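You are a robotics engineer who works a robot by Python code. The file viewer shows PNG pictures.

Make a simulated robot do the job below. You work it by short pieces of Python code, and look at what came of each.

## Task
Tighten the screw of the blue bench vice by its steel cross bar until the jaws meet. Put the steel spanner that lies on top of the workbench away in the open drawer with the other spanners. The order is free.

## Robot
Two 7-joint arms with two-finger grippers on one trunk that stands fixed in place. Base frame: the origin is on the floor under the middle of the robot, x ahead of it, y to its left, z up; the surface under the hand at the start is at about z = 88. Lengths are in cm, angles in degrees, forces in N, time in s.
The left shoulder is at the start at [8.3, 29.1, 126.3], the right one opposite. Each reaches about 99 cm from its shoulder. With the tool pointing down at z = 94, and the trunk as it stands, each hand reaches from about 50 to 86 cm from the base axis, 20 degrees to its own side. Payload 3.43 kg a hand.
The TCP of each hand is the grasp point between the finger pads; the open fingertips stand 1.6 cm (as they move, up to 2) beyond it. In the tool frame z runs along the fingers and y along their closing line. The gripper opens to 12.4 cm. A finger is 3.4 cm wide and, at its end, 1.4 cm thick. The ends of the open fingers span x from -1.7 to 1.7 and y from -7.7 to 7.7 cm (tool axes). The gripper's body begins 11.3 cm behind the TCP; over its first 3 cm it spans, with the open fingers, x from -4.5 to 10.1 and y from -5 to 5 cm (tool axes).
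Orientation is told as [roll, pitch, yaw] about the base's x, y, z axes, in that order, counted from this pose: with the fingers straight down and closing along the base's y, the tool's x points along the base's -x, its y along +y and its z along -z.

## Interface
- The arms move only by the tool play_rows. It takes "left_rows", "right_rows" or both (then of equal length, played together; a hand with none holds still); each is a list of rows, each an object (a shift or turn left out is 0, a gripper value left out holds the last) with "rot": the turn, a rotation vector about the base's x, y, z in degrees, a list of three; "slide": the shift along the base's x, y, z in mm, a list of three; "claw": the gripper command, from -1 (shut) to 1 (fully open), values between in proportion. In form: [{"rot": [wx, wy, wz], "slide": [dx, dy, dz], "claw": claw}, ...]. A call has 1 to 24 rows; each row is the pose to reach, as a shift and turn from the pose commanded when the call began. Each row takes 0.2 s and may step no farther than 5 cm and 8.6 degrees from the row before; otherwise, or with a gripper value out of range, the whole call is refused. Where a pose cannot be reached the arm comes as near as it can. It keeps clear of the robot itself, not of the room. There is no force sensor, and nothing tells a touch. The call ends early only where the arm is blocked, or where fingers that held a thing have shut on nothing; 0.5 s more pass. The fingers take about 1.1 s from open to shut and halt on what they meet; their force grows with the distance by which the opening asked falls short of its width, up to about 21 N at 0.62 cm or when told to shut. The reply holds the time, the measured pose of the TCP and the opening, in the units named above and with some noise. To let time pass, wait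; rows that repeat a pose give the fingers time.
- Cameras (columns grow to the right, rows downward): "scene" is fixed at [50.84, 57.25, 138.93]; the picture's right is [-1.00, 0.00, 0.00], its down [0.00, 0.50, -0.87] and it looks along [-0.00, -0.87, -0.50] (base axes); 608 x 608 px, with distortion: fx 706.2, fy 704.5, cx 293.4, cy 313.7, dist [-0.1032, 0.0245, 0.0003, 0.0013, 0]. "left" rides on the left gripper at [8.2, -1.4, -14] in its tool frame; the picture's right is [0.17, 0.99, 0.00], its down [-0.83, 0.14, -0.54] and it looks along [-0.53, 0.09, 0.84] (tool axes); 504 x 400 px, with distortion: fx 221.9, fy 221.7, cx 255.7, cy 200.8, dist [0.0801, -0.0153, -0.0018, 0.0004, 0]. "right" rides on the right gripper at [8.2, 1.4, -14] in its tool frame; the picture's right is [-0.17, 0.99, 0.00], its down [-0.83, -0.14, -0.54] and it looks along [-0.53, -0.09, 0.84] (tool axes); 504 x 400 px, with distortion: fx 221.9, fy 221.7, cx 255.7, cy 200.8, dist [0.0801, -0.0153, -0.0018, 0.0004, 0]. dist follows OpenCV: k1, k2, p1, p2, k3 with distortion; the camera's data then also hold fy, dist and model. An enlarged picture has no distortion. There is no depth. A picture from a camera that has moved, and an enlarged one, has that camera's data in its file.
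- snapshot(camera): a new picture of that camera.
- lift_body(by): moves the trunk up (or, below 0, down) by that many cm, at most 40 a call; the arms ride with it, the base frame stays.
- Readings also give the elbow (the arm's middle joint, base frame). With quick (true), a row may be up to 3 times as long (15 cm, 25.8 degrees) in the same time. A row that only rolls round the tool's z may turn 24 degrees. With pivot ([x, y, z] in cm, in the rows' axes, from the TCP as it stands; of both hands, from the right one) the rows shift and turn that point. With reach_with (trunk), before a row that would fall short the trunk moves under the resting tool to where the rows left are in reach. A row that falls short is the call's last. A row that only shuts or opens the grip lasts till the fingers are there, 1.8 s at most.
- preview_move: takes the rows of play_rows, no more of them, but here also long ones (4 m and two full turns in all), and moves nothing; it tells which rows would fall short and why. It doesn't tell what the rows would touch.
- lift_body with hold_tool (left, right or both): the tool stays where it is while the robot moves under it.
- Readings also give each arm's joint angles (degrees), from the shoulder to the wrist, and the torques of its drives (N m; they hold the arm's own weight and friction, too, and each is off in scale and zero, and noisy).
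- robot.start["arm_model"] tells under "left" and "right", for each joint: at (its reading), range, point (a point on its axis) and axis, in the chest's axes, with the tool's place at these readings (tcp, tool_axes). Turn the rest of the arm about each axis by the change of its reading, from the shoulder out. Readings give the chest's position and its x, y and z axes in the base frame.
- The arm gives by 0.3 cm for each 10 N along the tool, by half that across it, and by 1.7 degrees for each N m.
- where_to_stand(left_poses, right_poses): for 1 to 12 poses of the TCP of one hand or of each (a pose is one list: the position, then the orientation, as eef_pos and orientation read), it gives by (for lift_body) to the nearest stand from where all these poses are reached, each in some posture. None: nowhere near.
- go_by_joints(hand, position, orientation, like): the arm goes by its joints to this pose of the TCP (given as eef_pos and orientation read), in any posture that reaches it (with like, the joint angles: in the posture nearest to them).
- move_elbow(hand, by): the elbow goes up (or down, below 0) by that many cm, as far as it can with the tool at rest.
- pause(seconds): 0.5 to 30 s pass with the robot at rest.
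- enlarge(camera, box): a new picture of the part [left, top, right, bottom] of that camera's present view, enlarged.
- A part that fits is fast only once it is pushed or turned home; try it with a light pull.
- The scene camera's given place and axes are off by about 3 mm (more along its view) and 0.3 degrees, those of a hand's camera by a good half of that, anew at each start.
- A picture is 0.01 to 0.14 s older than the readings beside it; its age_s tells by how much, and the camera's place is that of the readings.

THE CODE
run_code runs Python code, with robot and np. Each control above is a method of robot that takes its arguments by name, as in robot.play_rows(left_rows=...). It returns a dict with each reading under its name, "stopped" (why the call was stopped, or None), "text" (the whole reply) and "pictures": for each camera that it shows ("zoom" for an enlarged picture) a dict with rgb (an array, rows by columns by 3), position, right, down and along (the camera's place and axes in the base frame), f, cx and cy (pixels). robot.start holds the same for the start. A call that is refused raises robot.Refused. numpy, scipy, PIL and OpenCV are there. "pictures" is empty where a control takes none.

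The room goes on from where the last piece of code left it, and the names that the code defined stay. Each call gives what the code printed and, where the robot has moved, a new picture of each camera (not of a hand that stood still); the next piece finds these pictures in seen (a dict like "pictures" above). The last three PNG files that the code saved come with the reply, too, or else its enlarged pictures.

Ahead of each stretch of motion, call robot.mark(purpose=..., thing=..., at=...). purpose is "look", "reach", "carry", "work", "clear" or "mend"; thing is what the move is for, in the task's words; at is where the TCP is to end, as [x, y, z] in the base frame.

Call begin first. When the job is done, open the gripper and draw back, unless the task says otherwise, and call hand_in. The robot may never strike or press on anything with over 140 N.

Request:
begin()

```text
The code runs in /workdir/runs/start0.
time_s: 0.0
left_eef_pos: [43.07, -5.06, 117.55]
left_orientation: [-0.1, 0.0, 0.1]
left_width: 12.4
left_joint angles: [161.9, -3.6, -97.1, 96.3, -74.3, 40.7, -166.9]
left_joint torques: [19.4, 11.46, 7.66, -3.3, 0.45, 0.1, -0.19]
left_elbow: [36.82, 23.46, 151.78]
right_eef_pos: [43.37, -58.92, 115.69]
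right_orientation: [-0.1, 0.1, 0.0]
right_width: 12.38
right_joint angles: [22.2, 126.7, 8.3, 103.4, -79.4, 34.9, 112.0]
right_joint torques: [13.36, 13.81, 11.07, -5.45, 0.41, -0.19, 0.0]
right_elbow: [14.44, -59.73, 148.96]
trunk travel left (down, up): [-41.9, 17.1]
chest position: [6.7, -0.09, 127.3]
chest axes: [[0.8687, 0.0003, -0.4954], [-0.0004, 1.0, 0.0], [0.4954, 0.0002, 0.8687]]
at 0 s; pictures: scene, right, left
```

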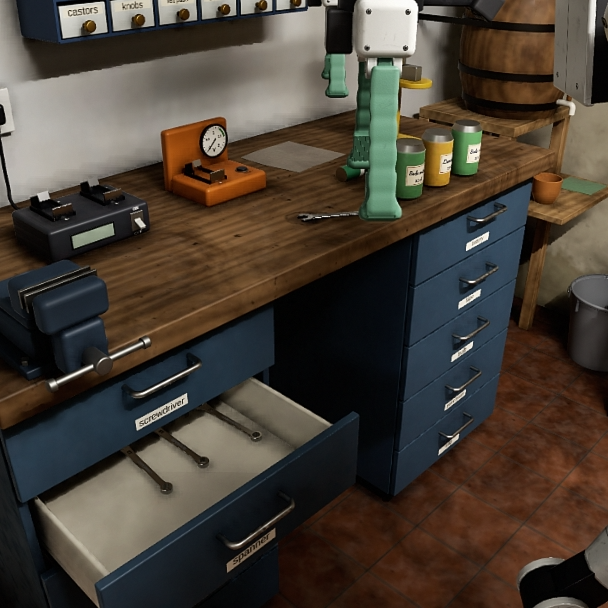

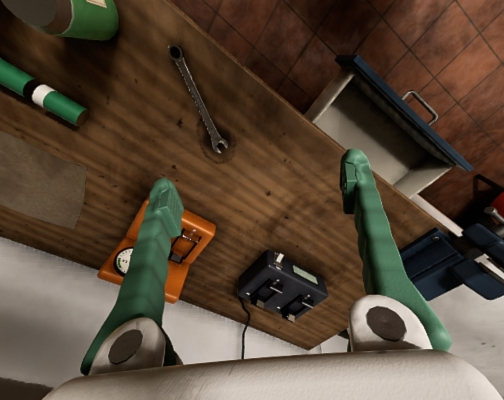

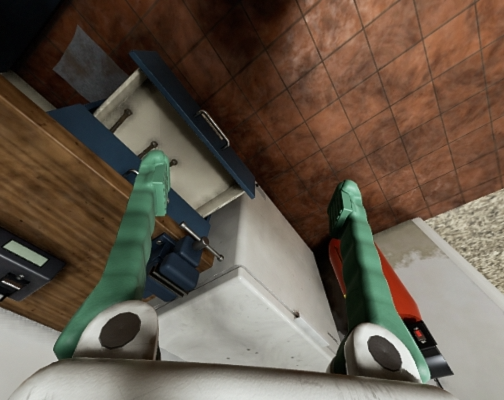

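```python
import json
s=robot.start
print(s.keys())
print(json.dumps(s['arm_model'],default=lambda o:o.tolist() if hasattr(o,'tolist') else str(o)))
for k,p in s['pictures'].items():
    print(k,{a:b for a,b in p.items() if a!='rgb'})
z1=robot.enlarge(camera='scene',box=[0,240,180,420])
z2=robot.enlarge(camera='left',box=[130,200,240,310])
z3=robot.enlarge(camera='right',box=[380,190,504,314])
print(z1['text']); print({a:b for a,b in z1['pictures']['zoom'].items() if a!='rgb'}, z1['pictures']['zoom']['rgb'].shape)
```

```text
dict_keys(['stopped', 'text', 'time_s', 'left_eef_pos', 'left_orientation', 'left_width', 'left_joint angles', 'left_joint torques', 'left_elbow', 'right_eef_pos', 'right_orientation', 'right_width', 'right_joint angles', 'right_joint torques', 'right_elbow', 'trunk travel left (down, up)', 'chest position', 'chest axes', 'pictures', 'arm_model'])
{"left": {"at": [161.88, -3.58, -97.06, 96.33, -74.26, 40.66, -166.92], "range": [[-66.0, 170.0], [-23.0, 147.0], [-147.0, 147.0], [2.0, 144.0], [-84.0, 84.0], [-115.0, 115.0], [-172.0, 172.0]], "point": [[2.0, 21.6, 0.0], [2.0, 29.1, 0.0], [5.58, 28.38, 10.95], [14.26, 23.51, 36.19], [17.01, -3.91, 33.65], [24.45, -5.1, 30.88], [27.17, -5.1, 26.1]], "axis": [[0.0, -1.0, 0.0], [-0.9504, 0.0, 0.3111], [-0.3105, 0.0625, -0.9485], [0.9456, 0.1226, -0.3014], [-0.3193, 0.1714, -0.932], [0.1962, 0.9742, 0.1119], [-0.4953, 0.0, 0.8687]], "slides": [false, false, false, false, false, false, false], "tcp": [36.58, -5.1, 9.6], "tool_axes": [[-0.8687, -0.0005, -0.4953], [-0.0004, 1.0, -0.0002], [0.4953, 0.0, -0.8687]]}, "right": {"at": [22.25, 126.66, 8.3, 103.41, -79.39, 34.95, 111.96], "range": [[-66.0, 170.0], [-23.0, 147.0], [-147.0, 147.0], [2.0, 144.0], [-84.0, 84.0], [-115.0, 115.0], [-172.0, 172.0]], "point":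 [[2.0, -21.61, 0.0], [2.0, -29.1, 0.0], [-0.61, -38.36, 6.38], [-3.9, -59.69, 22.81], [20.81, -54.71, 34.26], [25.56, -58.97, 29.4], [28.29, -58.97, 24.62]], "axis": [[0.0, -1.0, 0.0], [-0.9256, 0.0, -0.3786], [-0.2261, -0.8022, 0.5526], [-0.4341, 0.5908, 0.68], [-0.0176, -0.7603, 0.6493], [0.8053, 0.3741, 0.4599], [0.4958, 0.0003, -0.8684]], "slides": [false, false, false, false, false, false, false], "tcp": [37.71, -58.96, 8.12], "tool_axes": [[-0.8684, -0.0002, -0.4958], [-0.0003, 1.0, 0.0002], [0.4958, 0.0003, -0.8684]]}}
scene {'position': array([ 50.84,  57.25, 138.93]), 'right': array([-1.    ,  0.0035,  0.    ]), 'down': array([ 0.0017,  0.497 , -0.8678]), 'along': array([-0.003 , -0.8677, -0.497 ]), 'f': 706.2, 'cx': 293.4, 'cy': 313.7, 'fy': 704.5, 'dist': array([-0.1032,  0.0245,  0.0003,  0.0013,  0.    ]), 'model': 'radial', 'age_s': 0.039}
right {'position': array([ 35.12, -57.62, 129.54]), 'right': array([0.1656, 0.9862, 0.0026]), 'down': array([ 0.8288, -0.1406,  0.5415]), 'along': array([ 0.5344, -0.0876, -0.8407]), 'f': 221.9, 'cx': 255.7, 'cy': 200.8, 'fy': 221.7, 'dist': array([ 0.0801, -0.0153, -0.0018,  0.0004,  0.    ]), 'model': 'radial', 'age_s': 0.037}
left {'position': array([ 34.9 ,  -6.53, 131.36]), 'right': array([-1.651e-01,  9.862e-01,  6.000e-04]), 'down': array([0.8308, 0.1388, 0.539 ]), 'along': array([ 0.5315,  0.0895, -0.8423]), 'f': 221.9, 'cx': 255.7, 'cy': 200.8, 'fy': 221.7, 'dist': array([ 0.0801, -0.0153, -0.0018,  0.0004,  0.    ]), 'model': 'radial', 'age_s': 0.013}
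3.27 times; it has an f, cx and cy of its own
{'position': array([ 50.84,  57.25, 138.93]), 'right': array([-1.    ,  0.0035,  0.    ]), 'down': array([ 0.0017,  0.497 , -0.8678]), 'along': array([-0.003 , -0.8677, -0.497 ]), 'f': 2306.2, 'cx': 979.3, 'cy': 249.3, 'age_s': 0.039} (608, 608, 3)
at 0 s; pictures: 002_zoom.png, 003_zoom.png, 004_zoom.png
```

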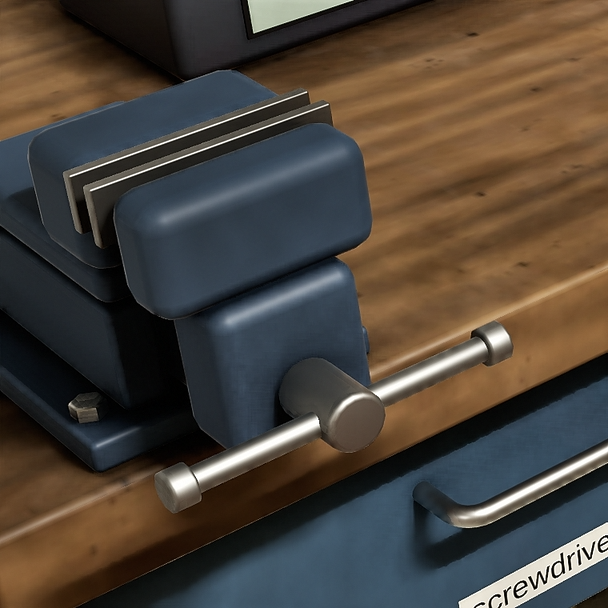

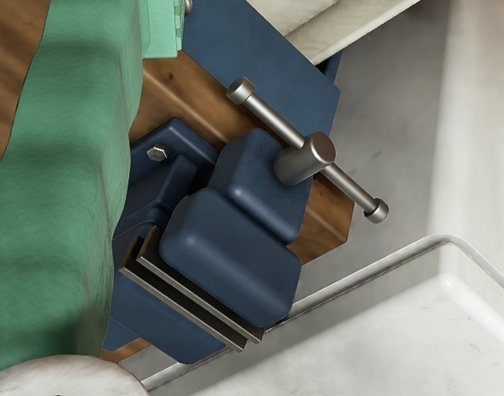

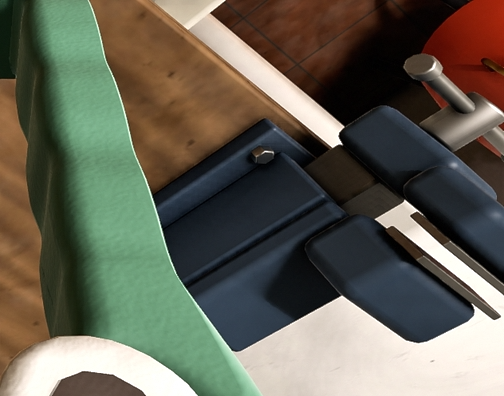

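```python
import cv2
from PIL import Image, ImageDraw
from scipy.spatial.transform import Rotation as Rot
np.set_printoptions(precision=2,suppress=True,linewidth=160)
def ray(p,u,v):
    fx=p['f'];fy=p.get('fy',fx)
    if 'dist' in p and p['dist'] is not None:
        K=np.array([[fx,0,p['cx']],[0,fy,p['cy']],[0,0,1.]])
        x,y=cv2.undistortPointsIter(np.array([[[u,v]]],float),K,np.array(p['dist'],float),None,None,(3,100,1e-9))[0,0]
    else:
        x=(u-p['cx'])/fx;y=(v-p['cy'])/fy
    d=x*np.array(p['right'])+y*np.array(p['down'])+np.array(p['along'])
    return np.array(p['position'],float),d/np.linalg.norm(d)
def tri(*obs):
    A=np.zeros((3,3));b=np.zeros(3);rs=[]
    for p,u,v in obs:
        o,d=ray(p,u,v);M=np.eye(3)-np.outer(d,d);A+=M;b+=M@o;rs.append((o,M))
    X=np.linalg.solve(A,b)
    return X,np.array([np.linalg.norm(M@(X-o)) for o,M in rs])
def onz(p,u,v,z):
    o,d=ray(p,u,v);return o+d*(z-o[2])/d[2]
def proj(p,X):
    X=np.atleast_2d(X)-p['position']
    x=X@p['right']/(X@p['along']);y=X@p['down']/(X@p['along'])
    if 'dist' in p:
        k1,k2,p1,p2,k3=p['dist'];r2=x*x+y*y;g=1+k1*r2+k2*r2*r2
        x,y=x*g+2*p1*x*y+p2*(r2+2*x*x),y*g+p1*(r2+2*y*y)+2*p2*x*y
    return np.stack([p['f']*x+p['cx'],p.get('fy',p['f'])*y+p['cy']],-1)
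def zoom(cam,box):
    return robot.enlarge(camera=cam,box=[int(b) for b in box])['pictures']['zoom']
A=z1['pictures']['zoom'];B=z2['pictures']['zoom'];C=z3['pictures']['zoom']
print('hub face',tri((A,357,421),(B,321,147)))
print('far knob',tri((A,492,343),(B,240,90),(C,424,68)))
print('near knob',tri((A,178,488),(B,376,210)))
print('jaw mov near corner',tri((A,88,187),(B,261,341)))
print('jaw fix near corner',tri((A,67,173),(B,243,350)))
print('jaw mov far corner',tri((A,327,102),(B,138,260)))
print('jaw fix far corner',tri((A,304,90),(B,122,270)))
Zs=zoom('scene',[280,165,400,265]);Zr=zoom('right',[135,35,265,165]);Zd=zoom('scene',[20,340,380,608])
```

```text
hub face (array([ 73.1 , -12.37,  91.79]), array([0.15, 0.15]))
far knob (array([ 68.87, -17.21,  92.24]), array([0.26, 0.31, 0.19]))
near knob (array([78.42, -8.33, 91.73]), array([0.13, 0.13]))
jaw mov near corner (array([ 81.74, -14.08, 100.45]), array([0.21, 0.21]))
jaw fix near corner (array([ 82.87, -15.19, 100.43]), array([0.2, 0.2]))
jaw mov far corner (array([ 75.09, -20.98, 100.47]), array([0.1, 0.1]))
jaw fix far corner (array([ 76.19, -21.97, 100.46]), array([0.14, 0.14]))
at 0 s; pictures: 005_zoom.png, 006_zoom.png, 007_zoom.png
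```

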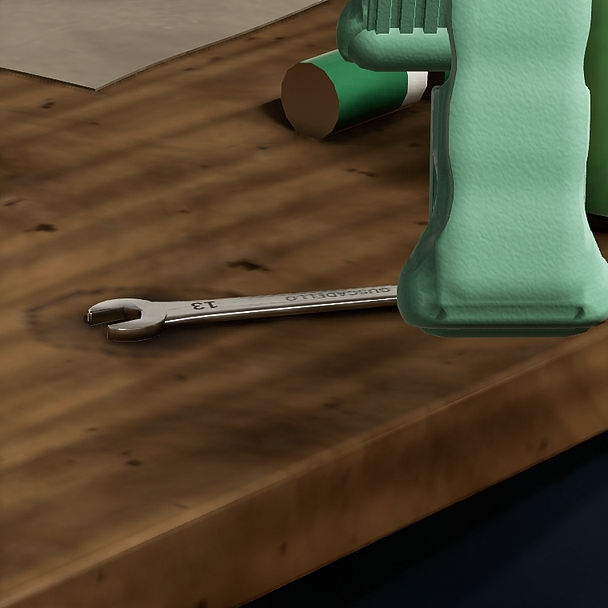

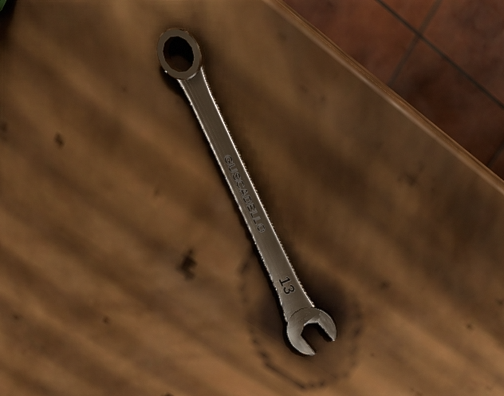

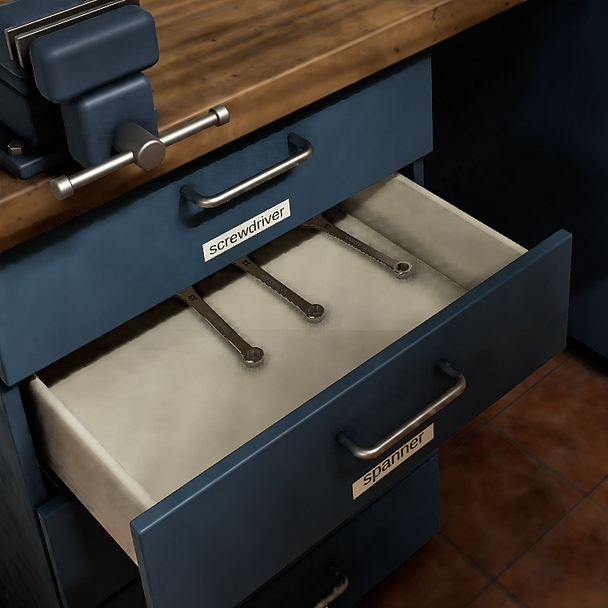

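```python
print('spanner 13',tri((Zs,203,304),(Zr,287,286)))
print('spanner tip a',tri((Zs,91,311),(Zr,314,353)))
print('spanner tip b',tri((Zs,109,327),(Zr,333,340)))
print('knot',tri((Zs,246,265),(Zr,188,263)))
Ld=zoom('left',[80,40,280,230]);Rd=zoom('right',[290,40,490,220]); 
Image.fromarray(cv2.resize(s['pictures']['left']['rgb'],None,fx=2,fy=2,interpolation=cv2.INTER_CUBIC)).save('l.png')
Image.fromarray(cv2.resize(Ld['rgb'],None,fx=2,fy=2,interpolation=cv2.INTER_CUBIC)).save('ld.png')
Image.fromarray(cv2.resize(Rd['rgb'],None,fx=2,fy=2,interpolation=cv2.INTER_CUBIC)).save('rd.png')
```

```text
spanner 13 (array([ 45.12, -67.12,  89.13]), array([0.27, 0.27]))
spanner tip a (array([ 49.29, -66.63,  89.02]), array([0.29, 0.29]))
spanner tip b (array([ 48.68, -65.32,  88.93]), array([0.25, 0.25]))
knot (array([ 43.16, -72.44,  88.59]), array([0.36, 0.36]))
at 0 s; pictures: l.png, ld.png, rd.png
```

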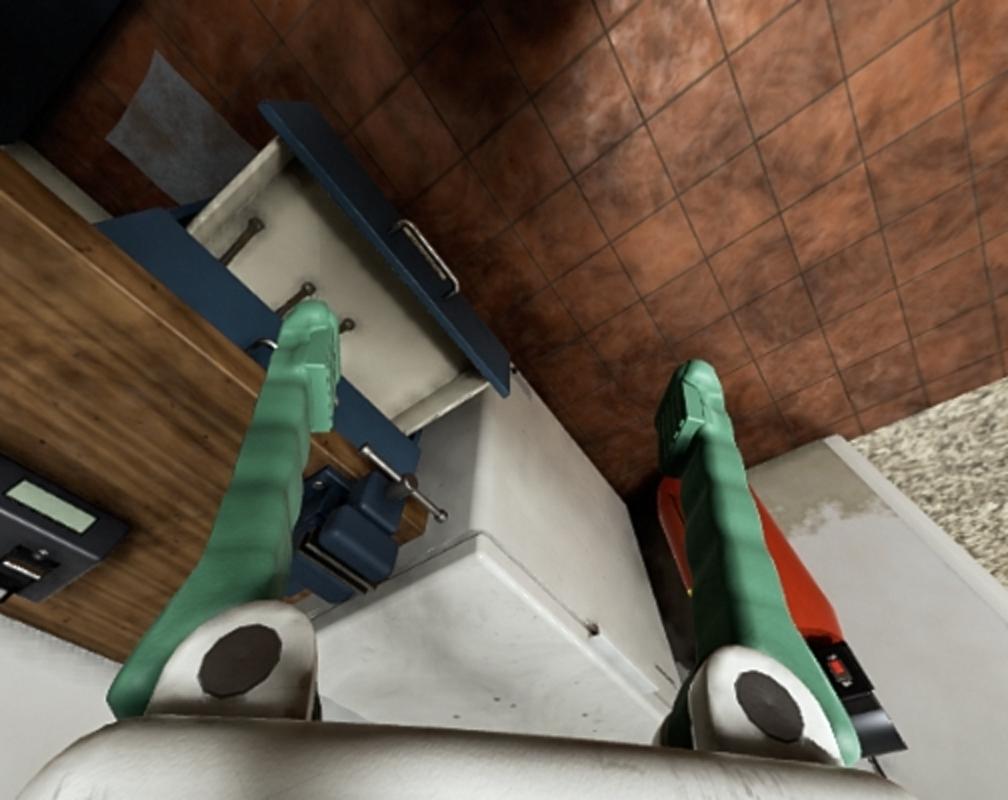

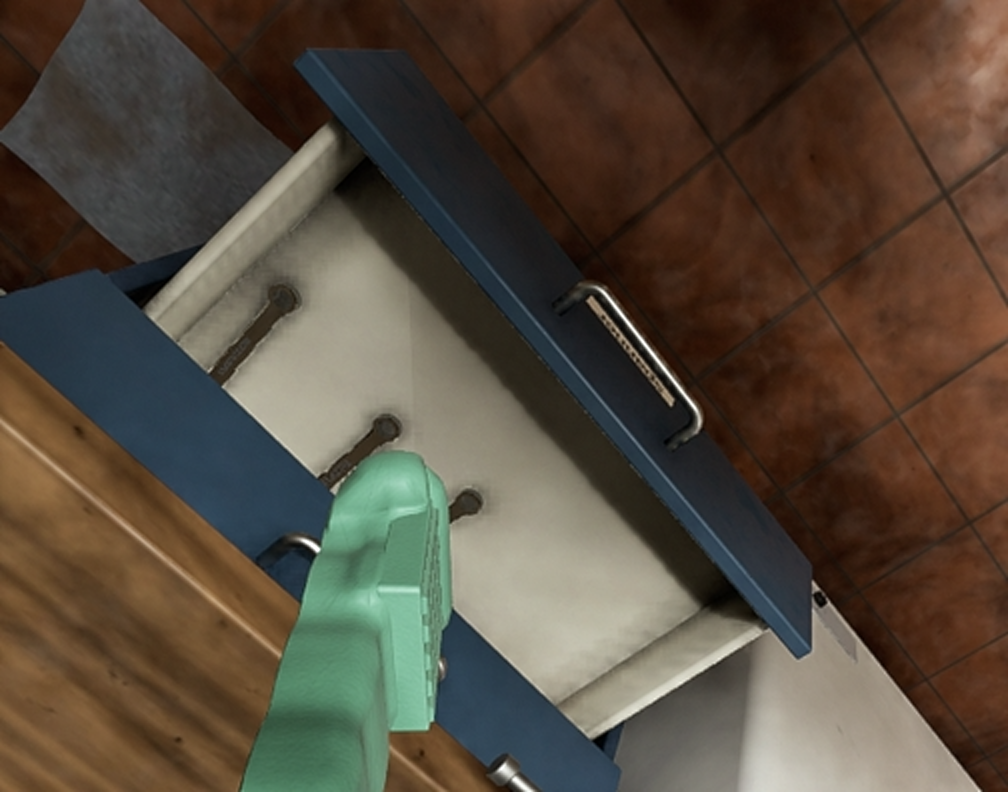

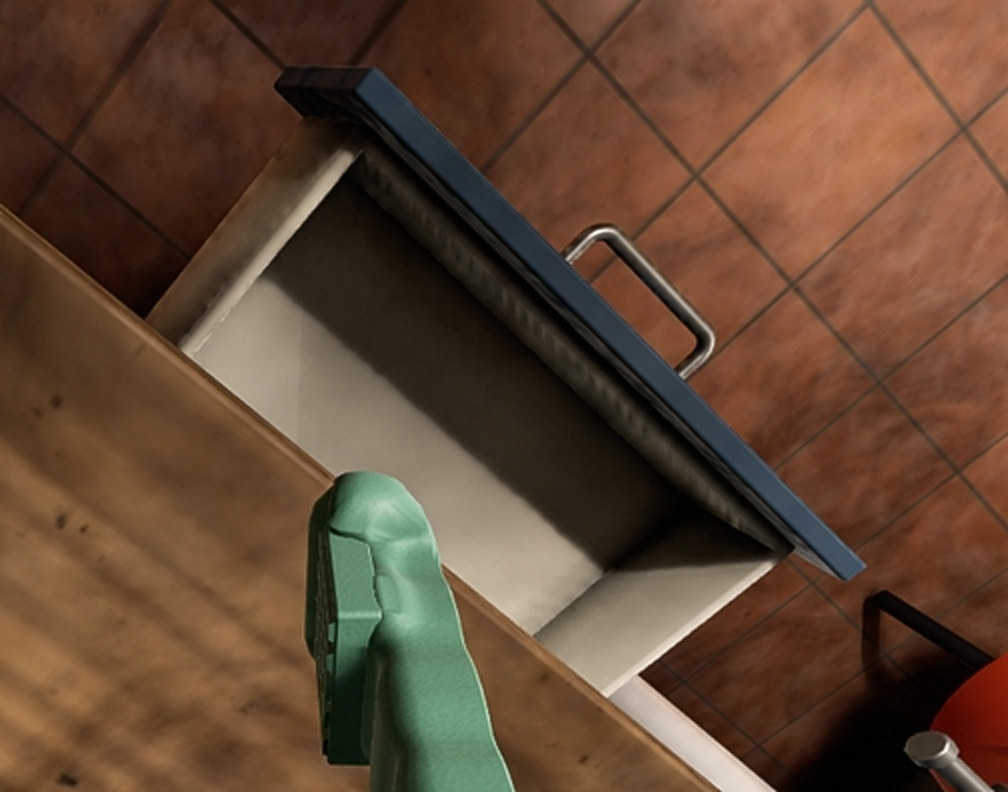

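```python
h=lambda *a:[x/2-0.25 for x in a]
P={}
P['front right top outer']=tri((Zd,571,234),(Ld,*h(309,49)),(Rd,*h(375,68)))
P['front right top inner']=tri((Zd,562,229),(Ld,*h(294,64)),(Rd,*h(356,89)))
P['front left top outer']=tri((Zd,138,530),(Ld,*h(812,650)),(Rd,*h(865,567)))
P['front left top inner']=tri((Zd,130,521),(Ld,*h(797,659)),(Rd,*h(846,582)))
P['ring1']=tri((Zd,402,267),(Ld,*h(284,298)))
P['ring2']=tri((Zd,314,311),(Ld,*h(386,428)))
P['ring3']=tri((Zd,253,354),(Ld,*h(468,502)))
P['right wall back top']=tri((Zd,396,174),(Ld,*h(148,312)))
P['left wall back top']=tri((Zd,33,377),(Ld,*h(590,736)))
P['upper drawer bottom right']=tri((Zd,433,151),(Ld,*h(100,270)))
P['upper drawer bottom left']=tri((Zd,9,385),(Ld,*h(620,770)))
for k,v in P.items(): print(k,*v)
sp=s['pictures']['scene']
for uv in [(0,404),(100,368),(300,273),(420,219),(550,160)]: print(onz(sp,*uv,88.3))
for uv in [(180,52),(312,332),(243,193),(185,90),(205,83),(281,305),(309,300)]: print(onz(Zr,*uv,88.8))
```

```text
front right top outer [ 39.59 -34.64  67.22] [0.23 0.28 0.08]
front right top inner [ 40.42 -35.56  67.17] [0.22 0.24 0.08]
front left top outer [74.43  0.07 67.03] [0.22 0.38 0.23]
front left top inner [75.37 -0.88 67.  ] [0.18 0.38 0.28]
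ring1 [ 57.13 -43.79  55.3 ] [0.28 0.28]
ring2 [ 66.32 -37.01  54.94] [0.22 0.22]
ring3 [ 71.83 -30.56  54.95] [0.22 0.22]
right wall back top [ 57.45 -48.91  64.1 ] [0.68 0.68]
left wall back top [ 88.26 -17.79  64.25] [0.45 0.45]
upper drawer bottom right [ 53.71 -49.05  67.39] [0.18 0.18]
upper drawer bottom left [ 89.05 -14.54  66.86] [0.11 0.11]
[85.81 -9.44 88.3 ]
[ 75.38 -17.2   88.3 ]
[ 49.43 -44.32  88.3 ]
[ 26.4  -67.29  88.3 ]
[ -11.22 -105.3    88.3 ]
[ 33.16 -69.23  88.8 ]
[ 47.78 -66.41  88.8 ]
[ 39.77 -68.13  88.8 ]
[ 34.72 -69.54  88.8 ]
[ 34.6  -68.46  88.8 ]
[ 45.92 -67.78  88.8 ]
[ 45.91 -66.1   88.8 ]
at 0 s; pictures: none, as the robot has not moved
```

```python
F1=zoom('scene',[325,115,425,225]);F2=zoom('right',[315,140,395,225]);F3=zoom('scene',[300,0,530,230])
print(proj(F1,[s['left_eef_pos'],s['right_eef_pos']]),proj(F2,s['right_eef_pos']))
```

```text
[[ 304.33  356.35]
 [  98.74 -187.44]] [[-200.8   251.28]]
at 0 s; pictures: 010_zoom.png, 011_zoom.png, 012_zoom.png
```

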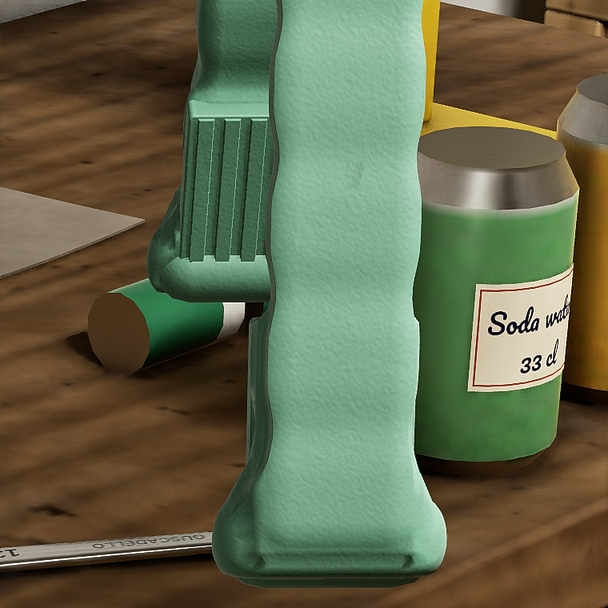

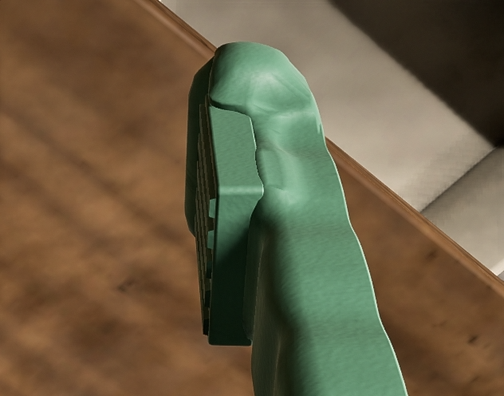

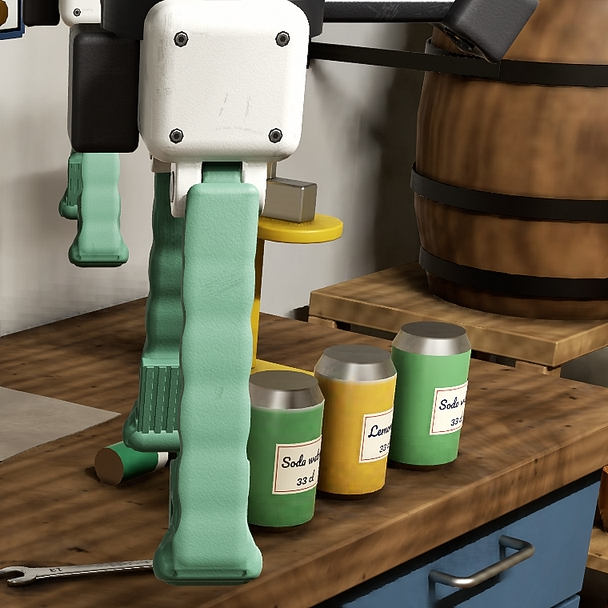

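```python
tv=np.array([1,1,0])/2**.5; nv=np.array([-1,1,0])/2**.5; up=np.array([0,0,1.])
Bm=np.stack([tv,nv,up],1)
W=lambda T,N,z:Bm@np.array([T,N,z],float)
tn=lambda X:np.asarray(X)@Bm
V1=zoom('scene',[42,310,158,426]);V2=zoom('left',[160,215,244,282]);V3=zoom('right',[420,195,504,262])
for n,p in (('v1',V1),('v2',V2),('v3',V3)):
    Image.fromarray(cv2.resize(p['rgb'],None,fx=2,fy=2,interpolation=cv2.INTER_CUBIC)).save(n+'.png')
J0=zoom('scene',[8,235,109,336]);JR0=zoom('right',[440,225,504,285]);JL0=zoom('left',[135,250,205,310])
```

```text
at 0 s; pictures: v1.png, v2.png, v3.png
```

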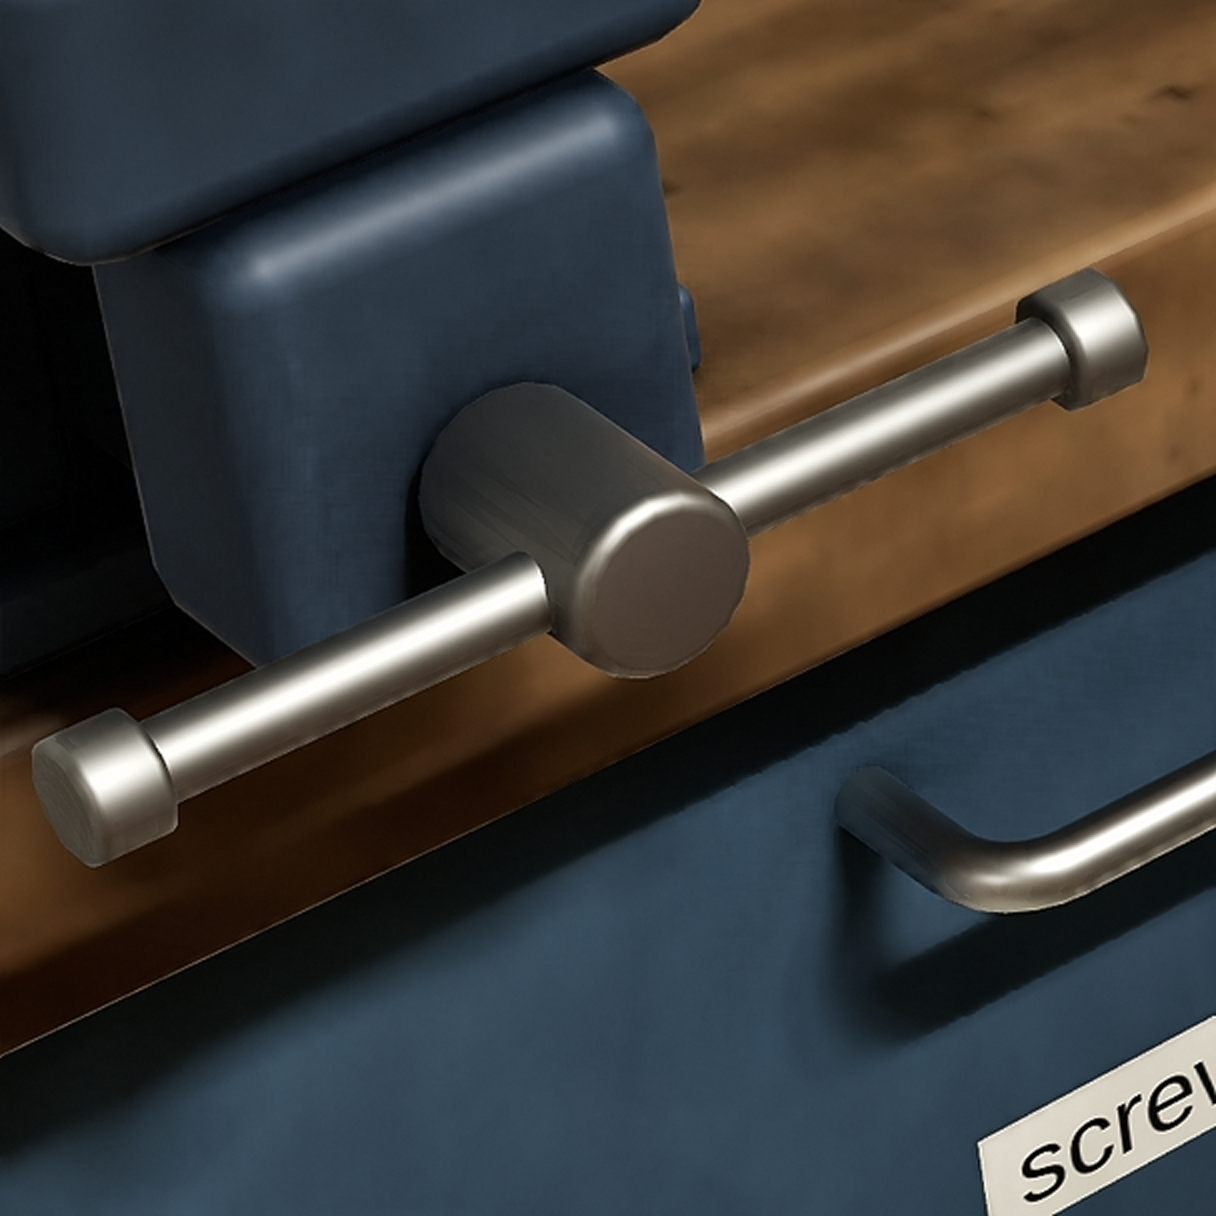

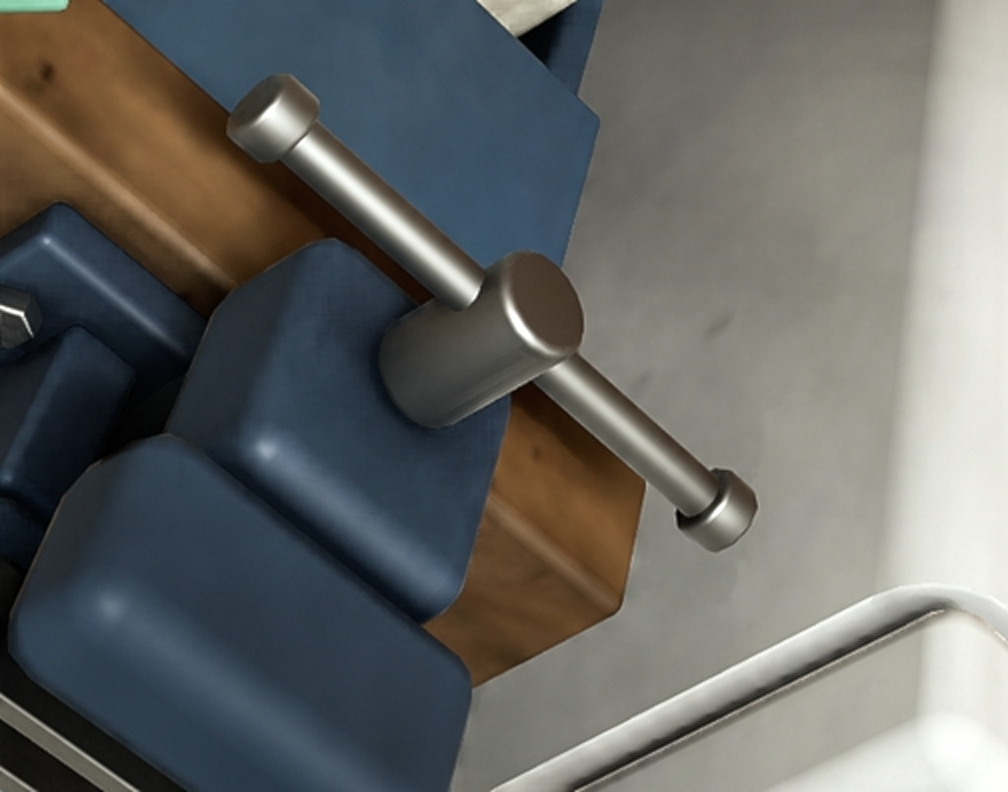

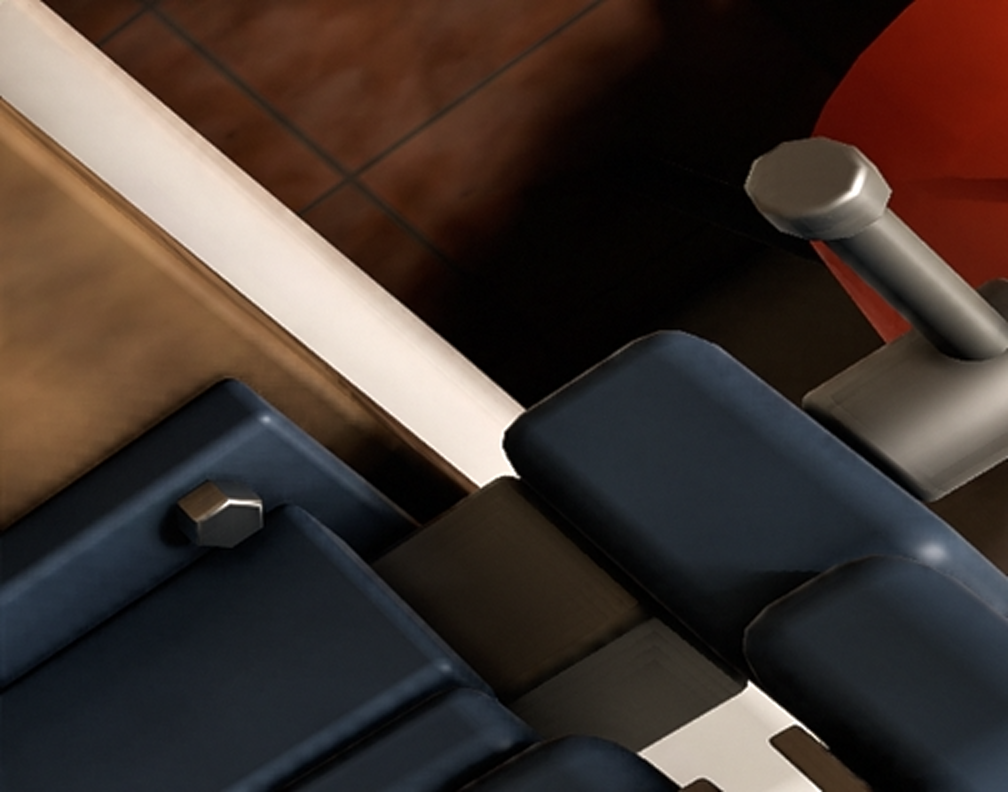

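```python
def T_(*o):
    X,e=tri(*o);return tn(X),e
print('far knob',T_((V1,*h(1083,338)),(V2,*h(273,119)),(V3,*h(818,188))))
print('far knob2',T_((V1,*h(1083,338)),(V2,*h(273,119))))
print('near knob',T_((V1,*h(105,787)),(V2,*h(718,510))))
print('hub face',T_((V1,*h(664,586)),(V2,*h(546,303))))
print('hub base',T_((V1,*h(515,478)),(V2,*h(425,368)),(V3,*h(866,452))))
print('jaws',[tn(x) for x in ([81.74,-14.08,100.45],[82.87,-15.19,100.43],[75.09,-20.98,100.47],[76.19,-21.97,100.46])])
lp=s['pictures']['left'];rp=s['pictures']['right']
print('edge from right cam',[tn(onz(Rd,*h(*uv),88.2)) for uv in [(0,205),(300,450),(720,790)]],[tn(onz(Zr,*uv,88.2)) for uv in [(285,0),(503,180)]])
# arm model
AM=s['arm_model']
def fk(hand,q,st):
    m=AM[hand];R=np.eye(3);t=np.zeros(3);pts=[]
    for i in range(7):
        p=np.array(m['point'][i]);a=np.array(m['axis'][i]);a=a/np.linalg.norm(a)
        pts.append(R@p+t)
        Ri=Rot.from_rotvec(a*np.radians(q[i]-m['at'][i])).as_matrix()
        t=t+R@(p-Ri@p);R=R@Ri
    Cx=np.array(st['chest axes']).T;c=np.array(st['chest position'])
    return Cx@(R@np.array(m['tcp'])+t)+c, Cx@R@np.array(m['tool_axes']).T, np.array([Cx@p+c for p in pts])
R0=np.diag([-1.,1,-1])
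o2R=lambda o:Rot.from_euler('xyz',o,degrees=True).as_matrix()@R0
R2o=lambda R:Rot.from_matrix(R@R0).as_euler('xyz',degrees=True)
for hd in ('left','right'):
    p,R,pts=fk(hd,s[hd+'_joint angles'],s);print(p,R2o(R));print(pts)
def pose(p,R): return [float(x) for x in list(p)+list(R2o(R))]
Rv=o2R([0,-85,-45]);print(Rv)
Lp=[pose(W(43+4.3*np.cos(a),-61.5,91.9+4.3*np.sin(a)),Rv) for a in np.radians([0,90,180,270])]
Rp=[[40.5,-67.9,90,0,0,11],list(W(20,-60,56.5))+[0,0,45],list(W(20,-58,96))+[0,0,45],list(W(20,-60,56.5))+[0,0,45]]
print(robot.where_to_stand(left_poses=Lp)['text']);print(robot.where_to_stand(right_poses=Rp)['text'])
for n,p in (('j1',J0),('j2',JR0),('j3',JL0)):
    Image.fromarray(cv2.resize(p['rgb'],None,fx=2,fy=2,interpolation=cv2.INTER_CUBIC)).save(n+'.png')
```

```text
far knob (array([ 36.52, -60.88,  92.22]), array([0.25, 0.26, 0.18]))
far knob2 (array([ 36.46, -61.28,  91.87]), array([0.15, 0.15]))
near knob (array([ 49.58, -61.3 ,  91.8 ]), array([0.13, 0.13]))
hub face (array([ 43.03, -60.26,  91.84]), array([0.15, 0.15]))
hub base (array([ 43.04, -63.22,  92.14]), array([0.21, 0.35, 0.22]))
jaws [array([ 47.84, -67.75, 100.45]), array([ 47.86, -69.34, 100.43]), array([ 38.26, -67.93, 100.47]), array([ 38.34, -69.41, 100.46])]
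edge from right cam [array([-10.95, -67.82,  88.2 ]), array([  4.97, -67.87,  88.2 ]), array([ 36.03, -67.85,  88.2 ])] [array([-22.46, -67.68,  88.2 ]), array([ -9.04, -67.78,  88.2 ])]
[ 43.25  -5.15 117.52] [0.06 0.01 0.13]
[[  8.43  21.51 126.31]
 [  8.43  29.01 126.31]
 [ 16.96  28.29 134.05]
 [ 37.    23.42 151.68]
 [ 38.16  -4.   148.1 ]
 [ 43.25  -5.18 142.01]
 [ 43.25  -5.17 136.51]]
[ 43.51 -59.07 115.67] [-0.07  0.   -0.02]
[[  8.45 -21.7  126.31]
 [  8.45 -29.19 126.31]
 [  9.35 -38.44 133.15]
 [ 14.66 -59.76 149.06]
 [ 41.79 -54.77 146.74]
 [ 43.51 -59.04 140.17]
 [ 43.51 -59.05 134.67]]
[[-0.06  0.71  0.7 ]
 [ 0.06  0.71 -0.7 ]
 [-1.    0.   -0.09]]
by: -10.0
by: -10.0
at 0 s; pictures: scene, j1.png, j2.png, j3.png
```

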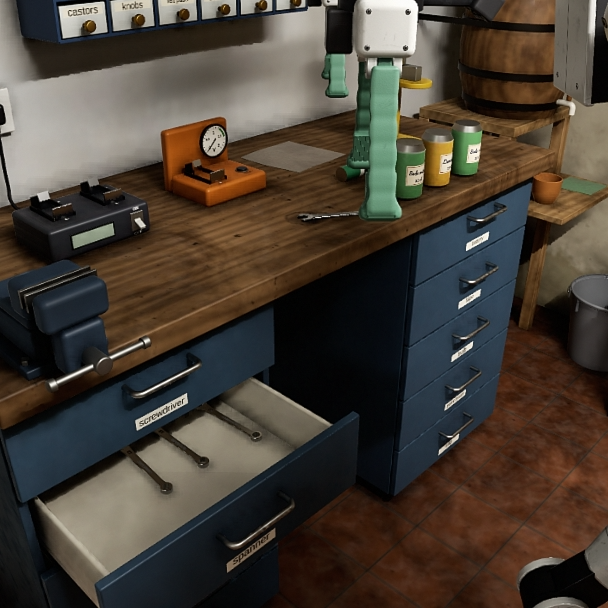

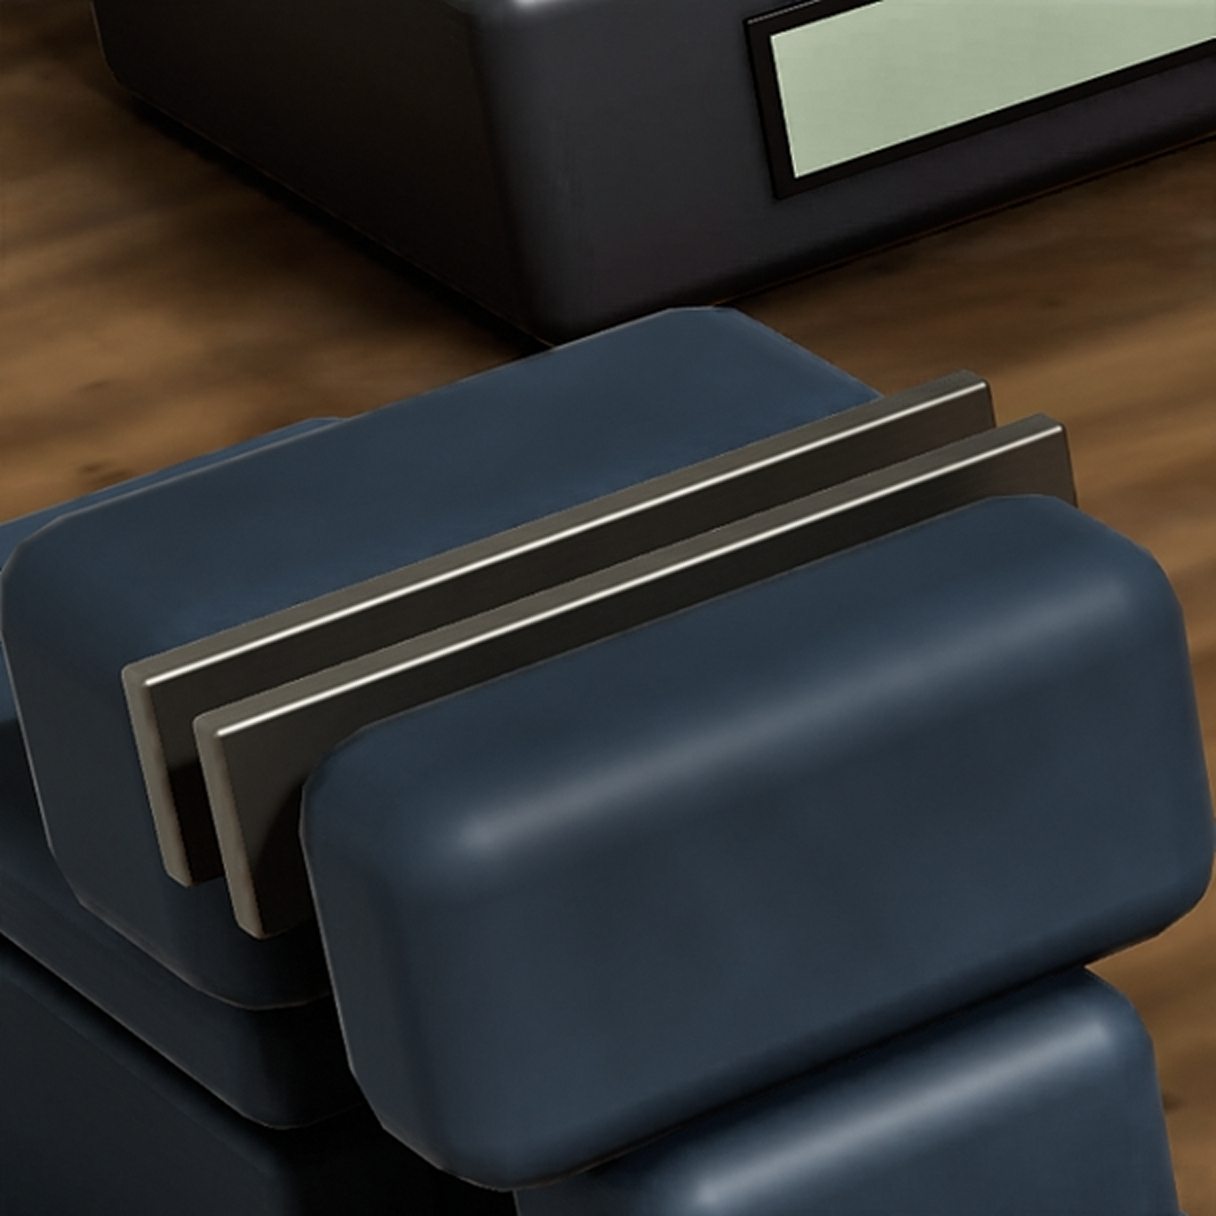

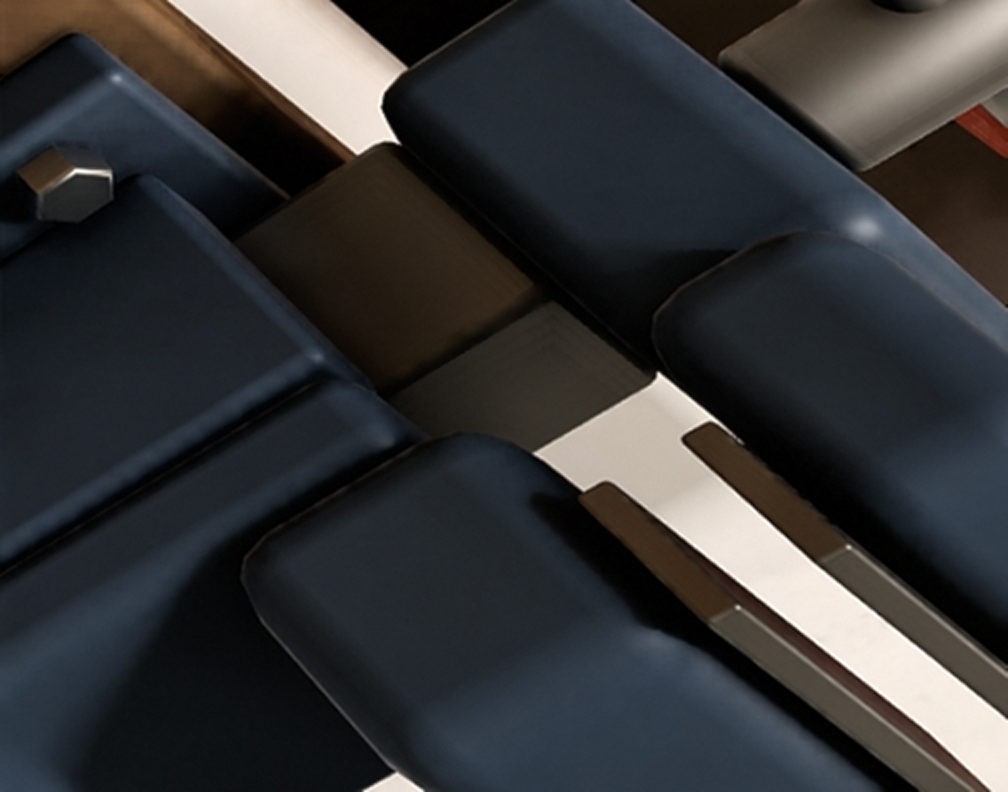

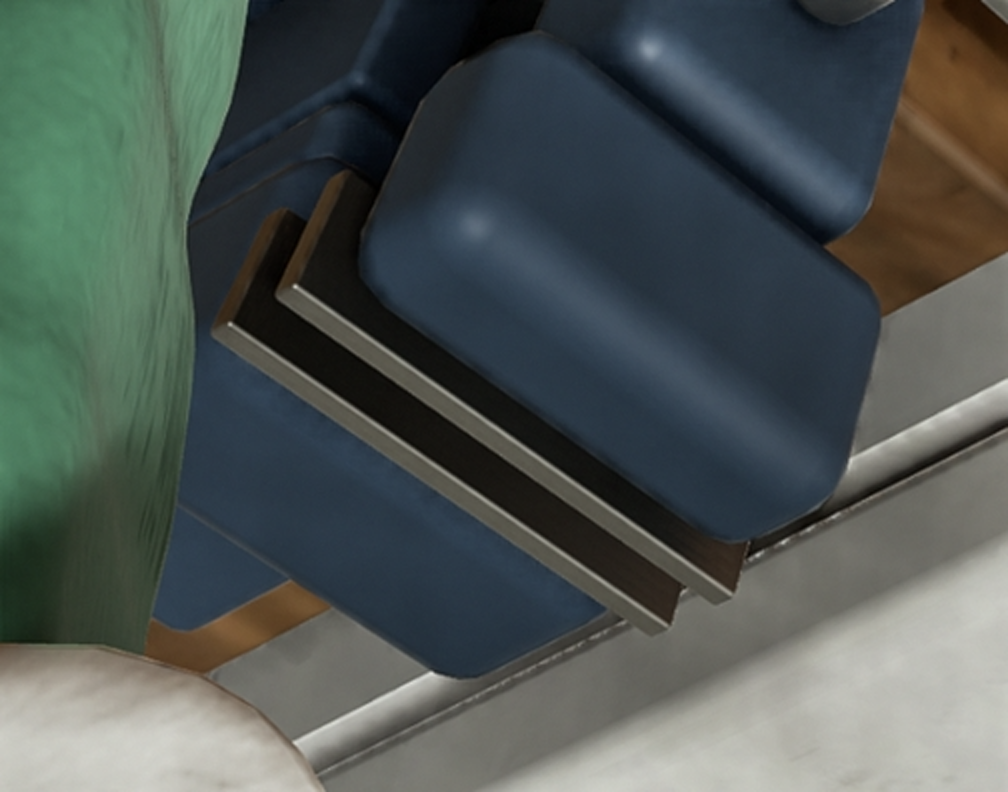

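```python
from scipy.optimize import least_squares
from scipy.spatial.transform import Slerp
def ik(hand,p,R,q0,st,w=0.02):
    rg=np.array(AM[hand]['range']);q0=np.clip(np.array(q0,float),rg[:,0]+1.1,rg[:,1]-1.1)
    def f(q):
        a,b,_=fk(hand,q,st)
        return np.r_[a-p,np.degrees(Rot.from_matrix(b@R.T).as_rotvec()),w*(q-q0)]
    r=least_squares(f,q0,bounds=(rg[:,0]+1,rg[:,1]-1))
    return r.x,np.linalg.norm(r.fun[:6])
def lowered(st,by):
    d=dict(st);d['chest position']=np.array(st['chest position'])+[0,0,by];return d
def rows_from(p0,Ra,ps,Rs,claws=None):
    out=[]
    for i,(p,R) in enumerate(zip(ps,Rs)):
        r={'slide':[float(x) for x in (np.array(p)-p0)*10],'rot':[float(x) for x in np.degrees(Rot.from_matrix(R@Ra.T).as_rotvec())]}
        if claws is not None and claws[i] is not None: r['claw']=float(claws[i])
        out.append(r)
    return out
def slerp(Ra,Rb,u): return Slerp([0,1],Rot.from_matrix([Ra,Rb]))(np.clip(u,0,1)).as_matrix()
for by,pit in ((0,-75),(-10,-85),(-10,-80),(-15,-85)):
    st=lowered(s,by);Rv=o2R([0,pit,-45]);p0=np.array(s['left_eef_pos'])+[0,0,by];q=s['left_joint angles']
    p1=W(40,-58,95)
    for u in np.linspace(0,1,13)[1:]:
        q,e=ik('left',p0+(p1-p0)*u,slerp(R0,Rv,u),q,st)
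    print(by,pit,q,round(e,2),fk('left',q,st)[2][3])
    for a in np.radians([180,270,0,90]):
        q,e=ik('left',W(43+4.3*np.cos(a),-61.5,91.9+4.3*np.sin(a)),Rv,q,st);print('   ',q,round(e,2),fk('left',q,st)[2][3])
p0=np.array(s['left_eef_pos']);us=np.linspace(0,1,15)[1:]
r=robot.preview_move(left_rows=rows_from(p0,R0,[p0+(W(40,-58,105)-p0)*u for u in us],slerp(R0,o2R([0,-85,-45]),us)));print({k:v for k,v in r.items() if k!='pictures'})
for by in (-10,-15):
    st=lowered(s,by);q=s['right_joint angles'];pp=np.array(s['right_eef_pos'])+[0,0,by];Ra=R0
    for p1,Rb in [(np.array([40.5,-67.9,90]),o2R([0,0,11])),(W(5,-61,98),o2R([0,0,35])),(W(20,-60.5,85),o2R([0,0,45])),(W(20,-60.5,56.5),o2R([0,0,45]))]:
        for u in np.linspace(0,1,7)[1:]:
            q,e=ik('right',pp+(p1-pp)*u,slerp(Ra,Rb,u),q,st)
        pp,Ra=p1,Rb
        print(by,q,round(e,2),tn(fk('right',q,st)[2][3:6]).tolist().__repr__()[:0],*tn(fk('right',q,st)[2][3:6]))
```

```text
0 -75 [ 143.64  -22.   -141.31  114.32  -36.7   -74.95 -171.  ] 17.35 [ 41.37  12.74 138.19]
    [ 139.63  -22.   -139.76  111.24  -40.13  -75.11 -171.  ] 19.79 [ 42.08  12.68 135.9 ]
    [ 135.71  -22.   -145.15  108.97  -37.8   -77.43 -171.  ] 22.64 [ 42.8   12.9  133.43]
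    [ 142.51  -22.   -146.    109.22  -32.77  -72.05 -171.  ] 22.99 [ 41.73  12.94 137.43]
    [ 147.26  -22.   -142.63  111.69  -32.48  -69.92 -171.  ] 20.08 [ 40.6   12.8  140.22]
-10 -85 [ 152.73  -22.   -141.35  115.4   -30.35  -78.1  -171.  ] 14.61 [ 39.09  12.74 133.24]
    [ 148.15  -22.   -139.42  112.15  -34.54  -78.26 -171.  ] 16.69 [ 40.28  12.67 130.79]
    [ 143.58  -22.   -144.49  110.25  -33.03  -81.14 -171.  ] 19.49 [ 41.48  12.87 128.08]
    [ 150.35  -22.   -146.    109.83  -27.31  -75.33 -171.  ] 20.14 [ 39.91  12.94 131.87]
    [ 155.82  -22.   -143.08  111.94  -26.09  -72.52 -171.  ] 17.28 [ 38.18  12.81 134.84]
-10 -80 [ 156.    -22.   -140.43  116.12  -29.    -71.27 -171.  ] 14.74 [ 38.04  12.71 134.98]
    [ 151.24  -22.   -138.52  112.93  -33.29  -71.66 -171.  ] 16.74 [ 39.42  12.63 132.51]
    [ 146.38  -22.   -143.37  111.24  -32.34  -74.96 -171.  ] 19.54 [ 40.83  12.83 129.7 ]
    [ 153.32  -22.   -146.    110.65  -25.36  -69.07 -171.  ] 20.25 [ 39.06  12.94 133.47]
    [ 158.99  -22.   -142.43  112.41  -24.53  -65.6  -171.  ] 17.42 [ 37.09  12.79 136.47]
-15 -85 [ 160.74  -22.   -140.97  116.15  -25.19  -72.4  -171.  ] 13.56 [ 36.41  12.73 132.36]
    [ 155.74  -22.   -138.83  112.92  -29.87  -72.82 -171.  ] 15.38 [ 38.07  12.64 129.88]
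    [ 150.58  -22.   -143.44  111.46  -29.33  -76.38 -171.  ] 18.15 [ 39.76  12.83 127.04]
    [ 157.29  -22.   -146.    110.42  -22.6   -70.2  -171.  ] 19.0 [ 37.8   12.94 130.56]
    [ 163.3   -22.   -143.25  111.95  -20.75  -66.46 -171.  ] 16.16 [ 35.53  12.82 133.55]
{'stopped': None, 'text': "left hand would fall short: row 8, 9, 10, 11, 12, 13, 14 (row 8: the arm would meet the robot's body; short by 1.1 cm and 3.0 degrees; another posture of the arm reaches the last pose; with reach_with the robot looks for a place from which the rows are in reach)", 'left hand would fall short': "row 8, 9, 10, 11, 12, 13, 14 (row 8: the arm would meet the robot's body; short by 1.1 cm and 3.0 degrees; another posture of the arm reaches the last pose; with reach_with the robot looks for a place from which the rows are in reach)"}
-10 [ 22.54 112.03  -8.6   99.39 -70.36  18.94  91.45] 0.01  [-36.54 -55.43 129.8 ] [-17.97 -74.46 122.09] [-19.37 -76.65 114.51]
-10 [  2.48 136.49  27.11 123.13 -58.6   28.04 118.38] 0.01  [-21.49 -55.74 140.72] [  3.8  -57.43 129.58] [  4.99 -61.01 122.51]
-10 [-37.11 146.    55.3  103.46 -65.08  13.76 111.67] 0.06  [ -6.12 -62.48 127.78] [ 19.23 -58.73 117.3 ] [ 19.94 -60.51 109.51]
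-10 [-65.   146.    49.76  90.07 -45.    -4.03 100.84] 5.75  [ -5.1  -63.72 111.52] [ 15.05 -61.76  92.64] [ 15.23 -61.16  84.64]
-15 [ 25.69 115.91  -7.64  98.62 -74.04  23.74  90.19] 0.01  [-36.2  -54.28 127.48] [-17.57 -73.97 121.85] [-19.37 -76.65 114.51]
-15 [  7.95 138.13  27.95 120.74 -61.89  35.15 116.12] 0.01  [-22.39 -53.62 137.81] [  3.71 -56.57 129.06] [  4.99 -61.01 122.51]
-15 [-31.32 146.    55.77 104.14 -67.72  18.9  111.7 ] 0.06  [ -7.04 -61.54 125.9 ] [ 18.98 -58.09 117.1 ] [ 19.94 -60.51 109.51]
-15 [-65.   146.    56.75  90.2  -52.98  -4.06 101.02] 2.82  [ -4.85 -63.69 106.82] [ 17.41 -61.44  90.52] [ 17.46 -60.86  82.52]
at 0 s; pictures: scene
```

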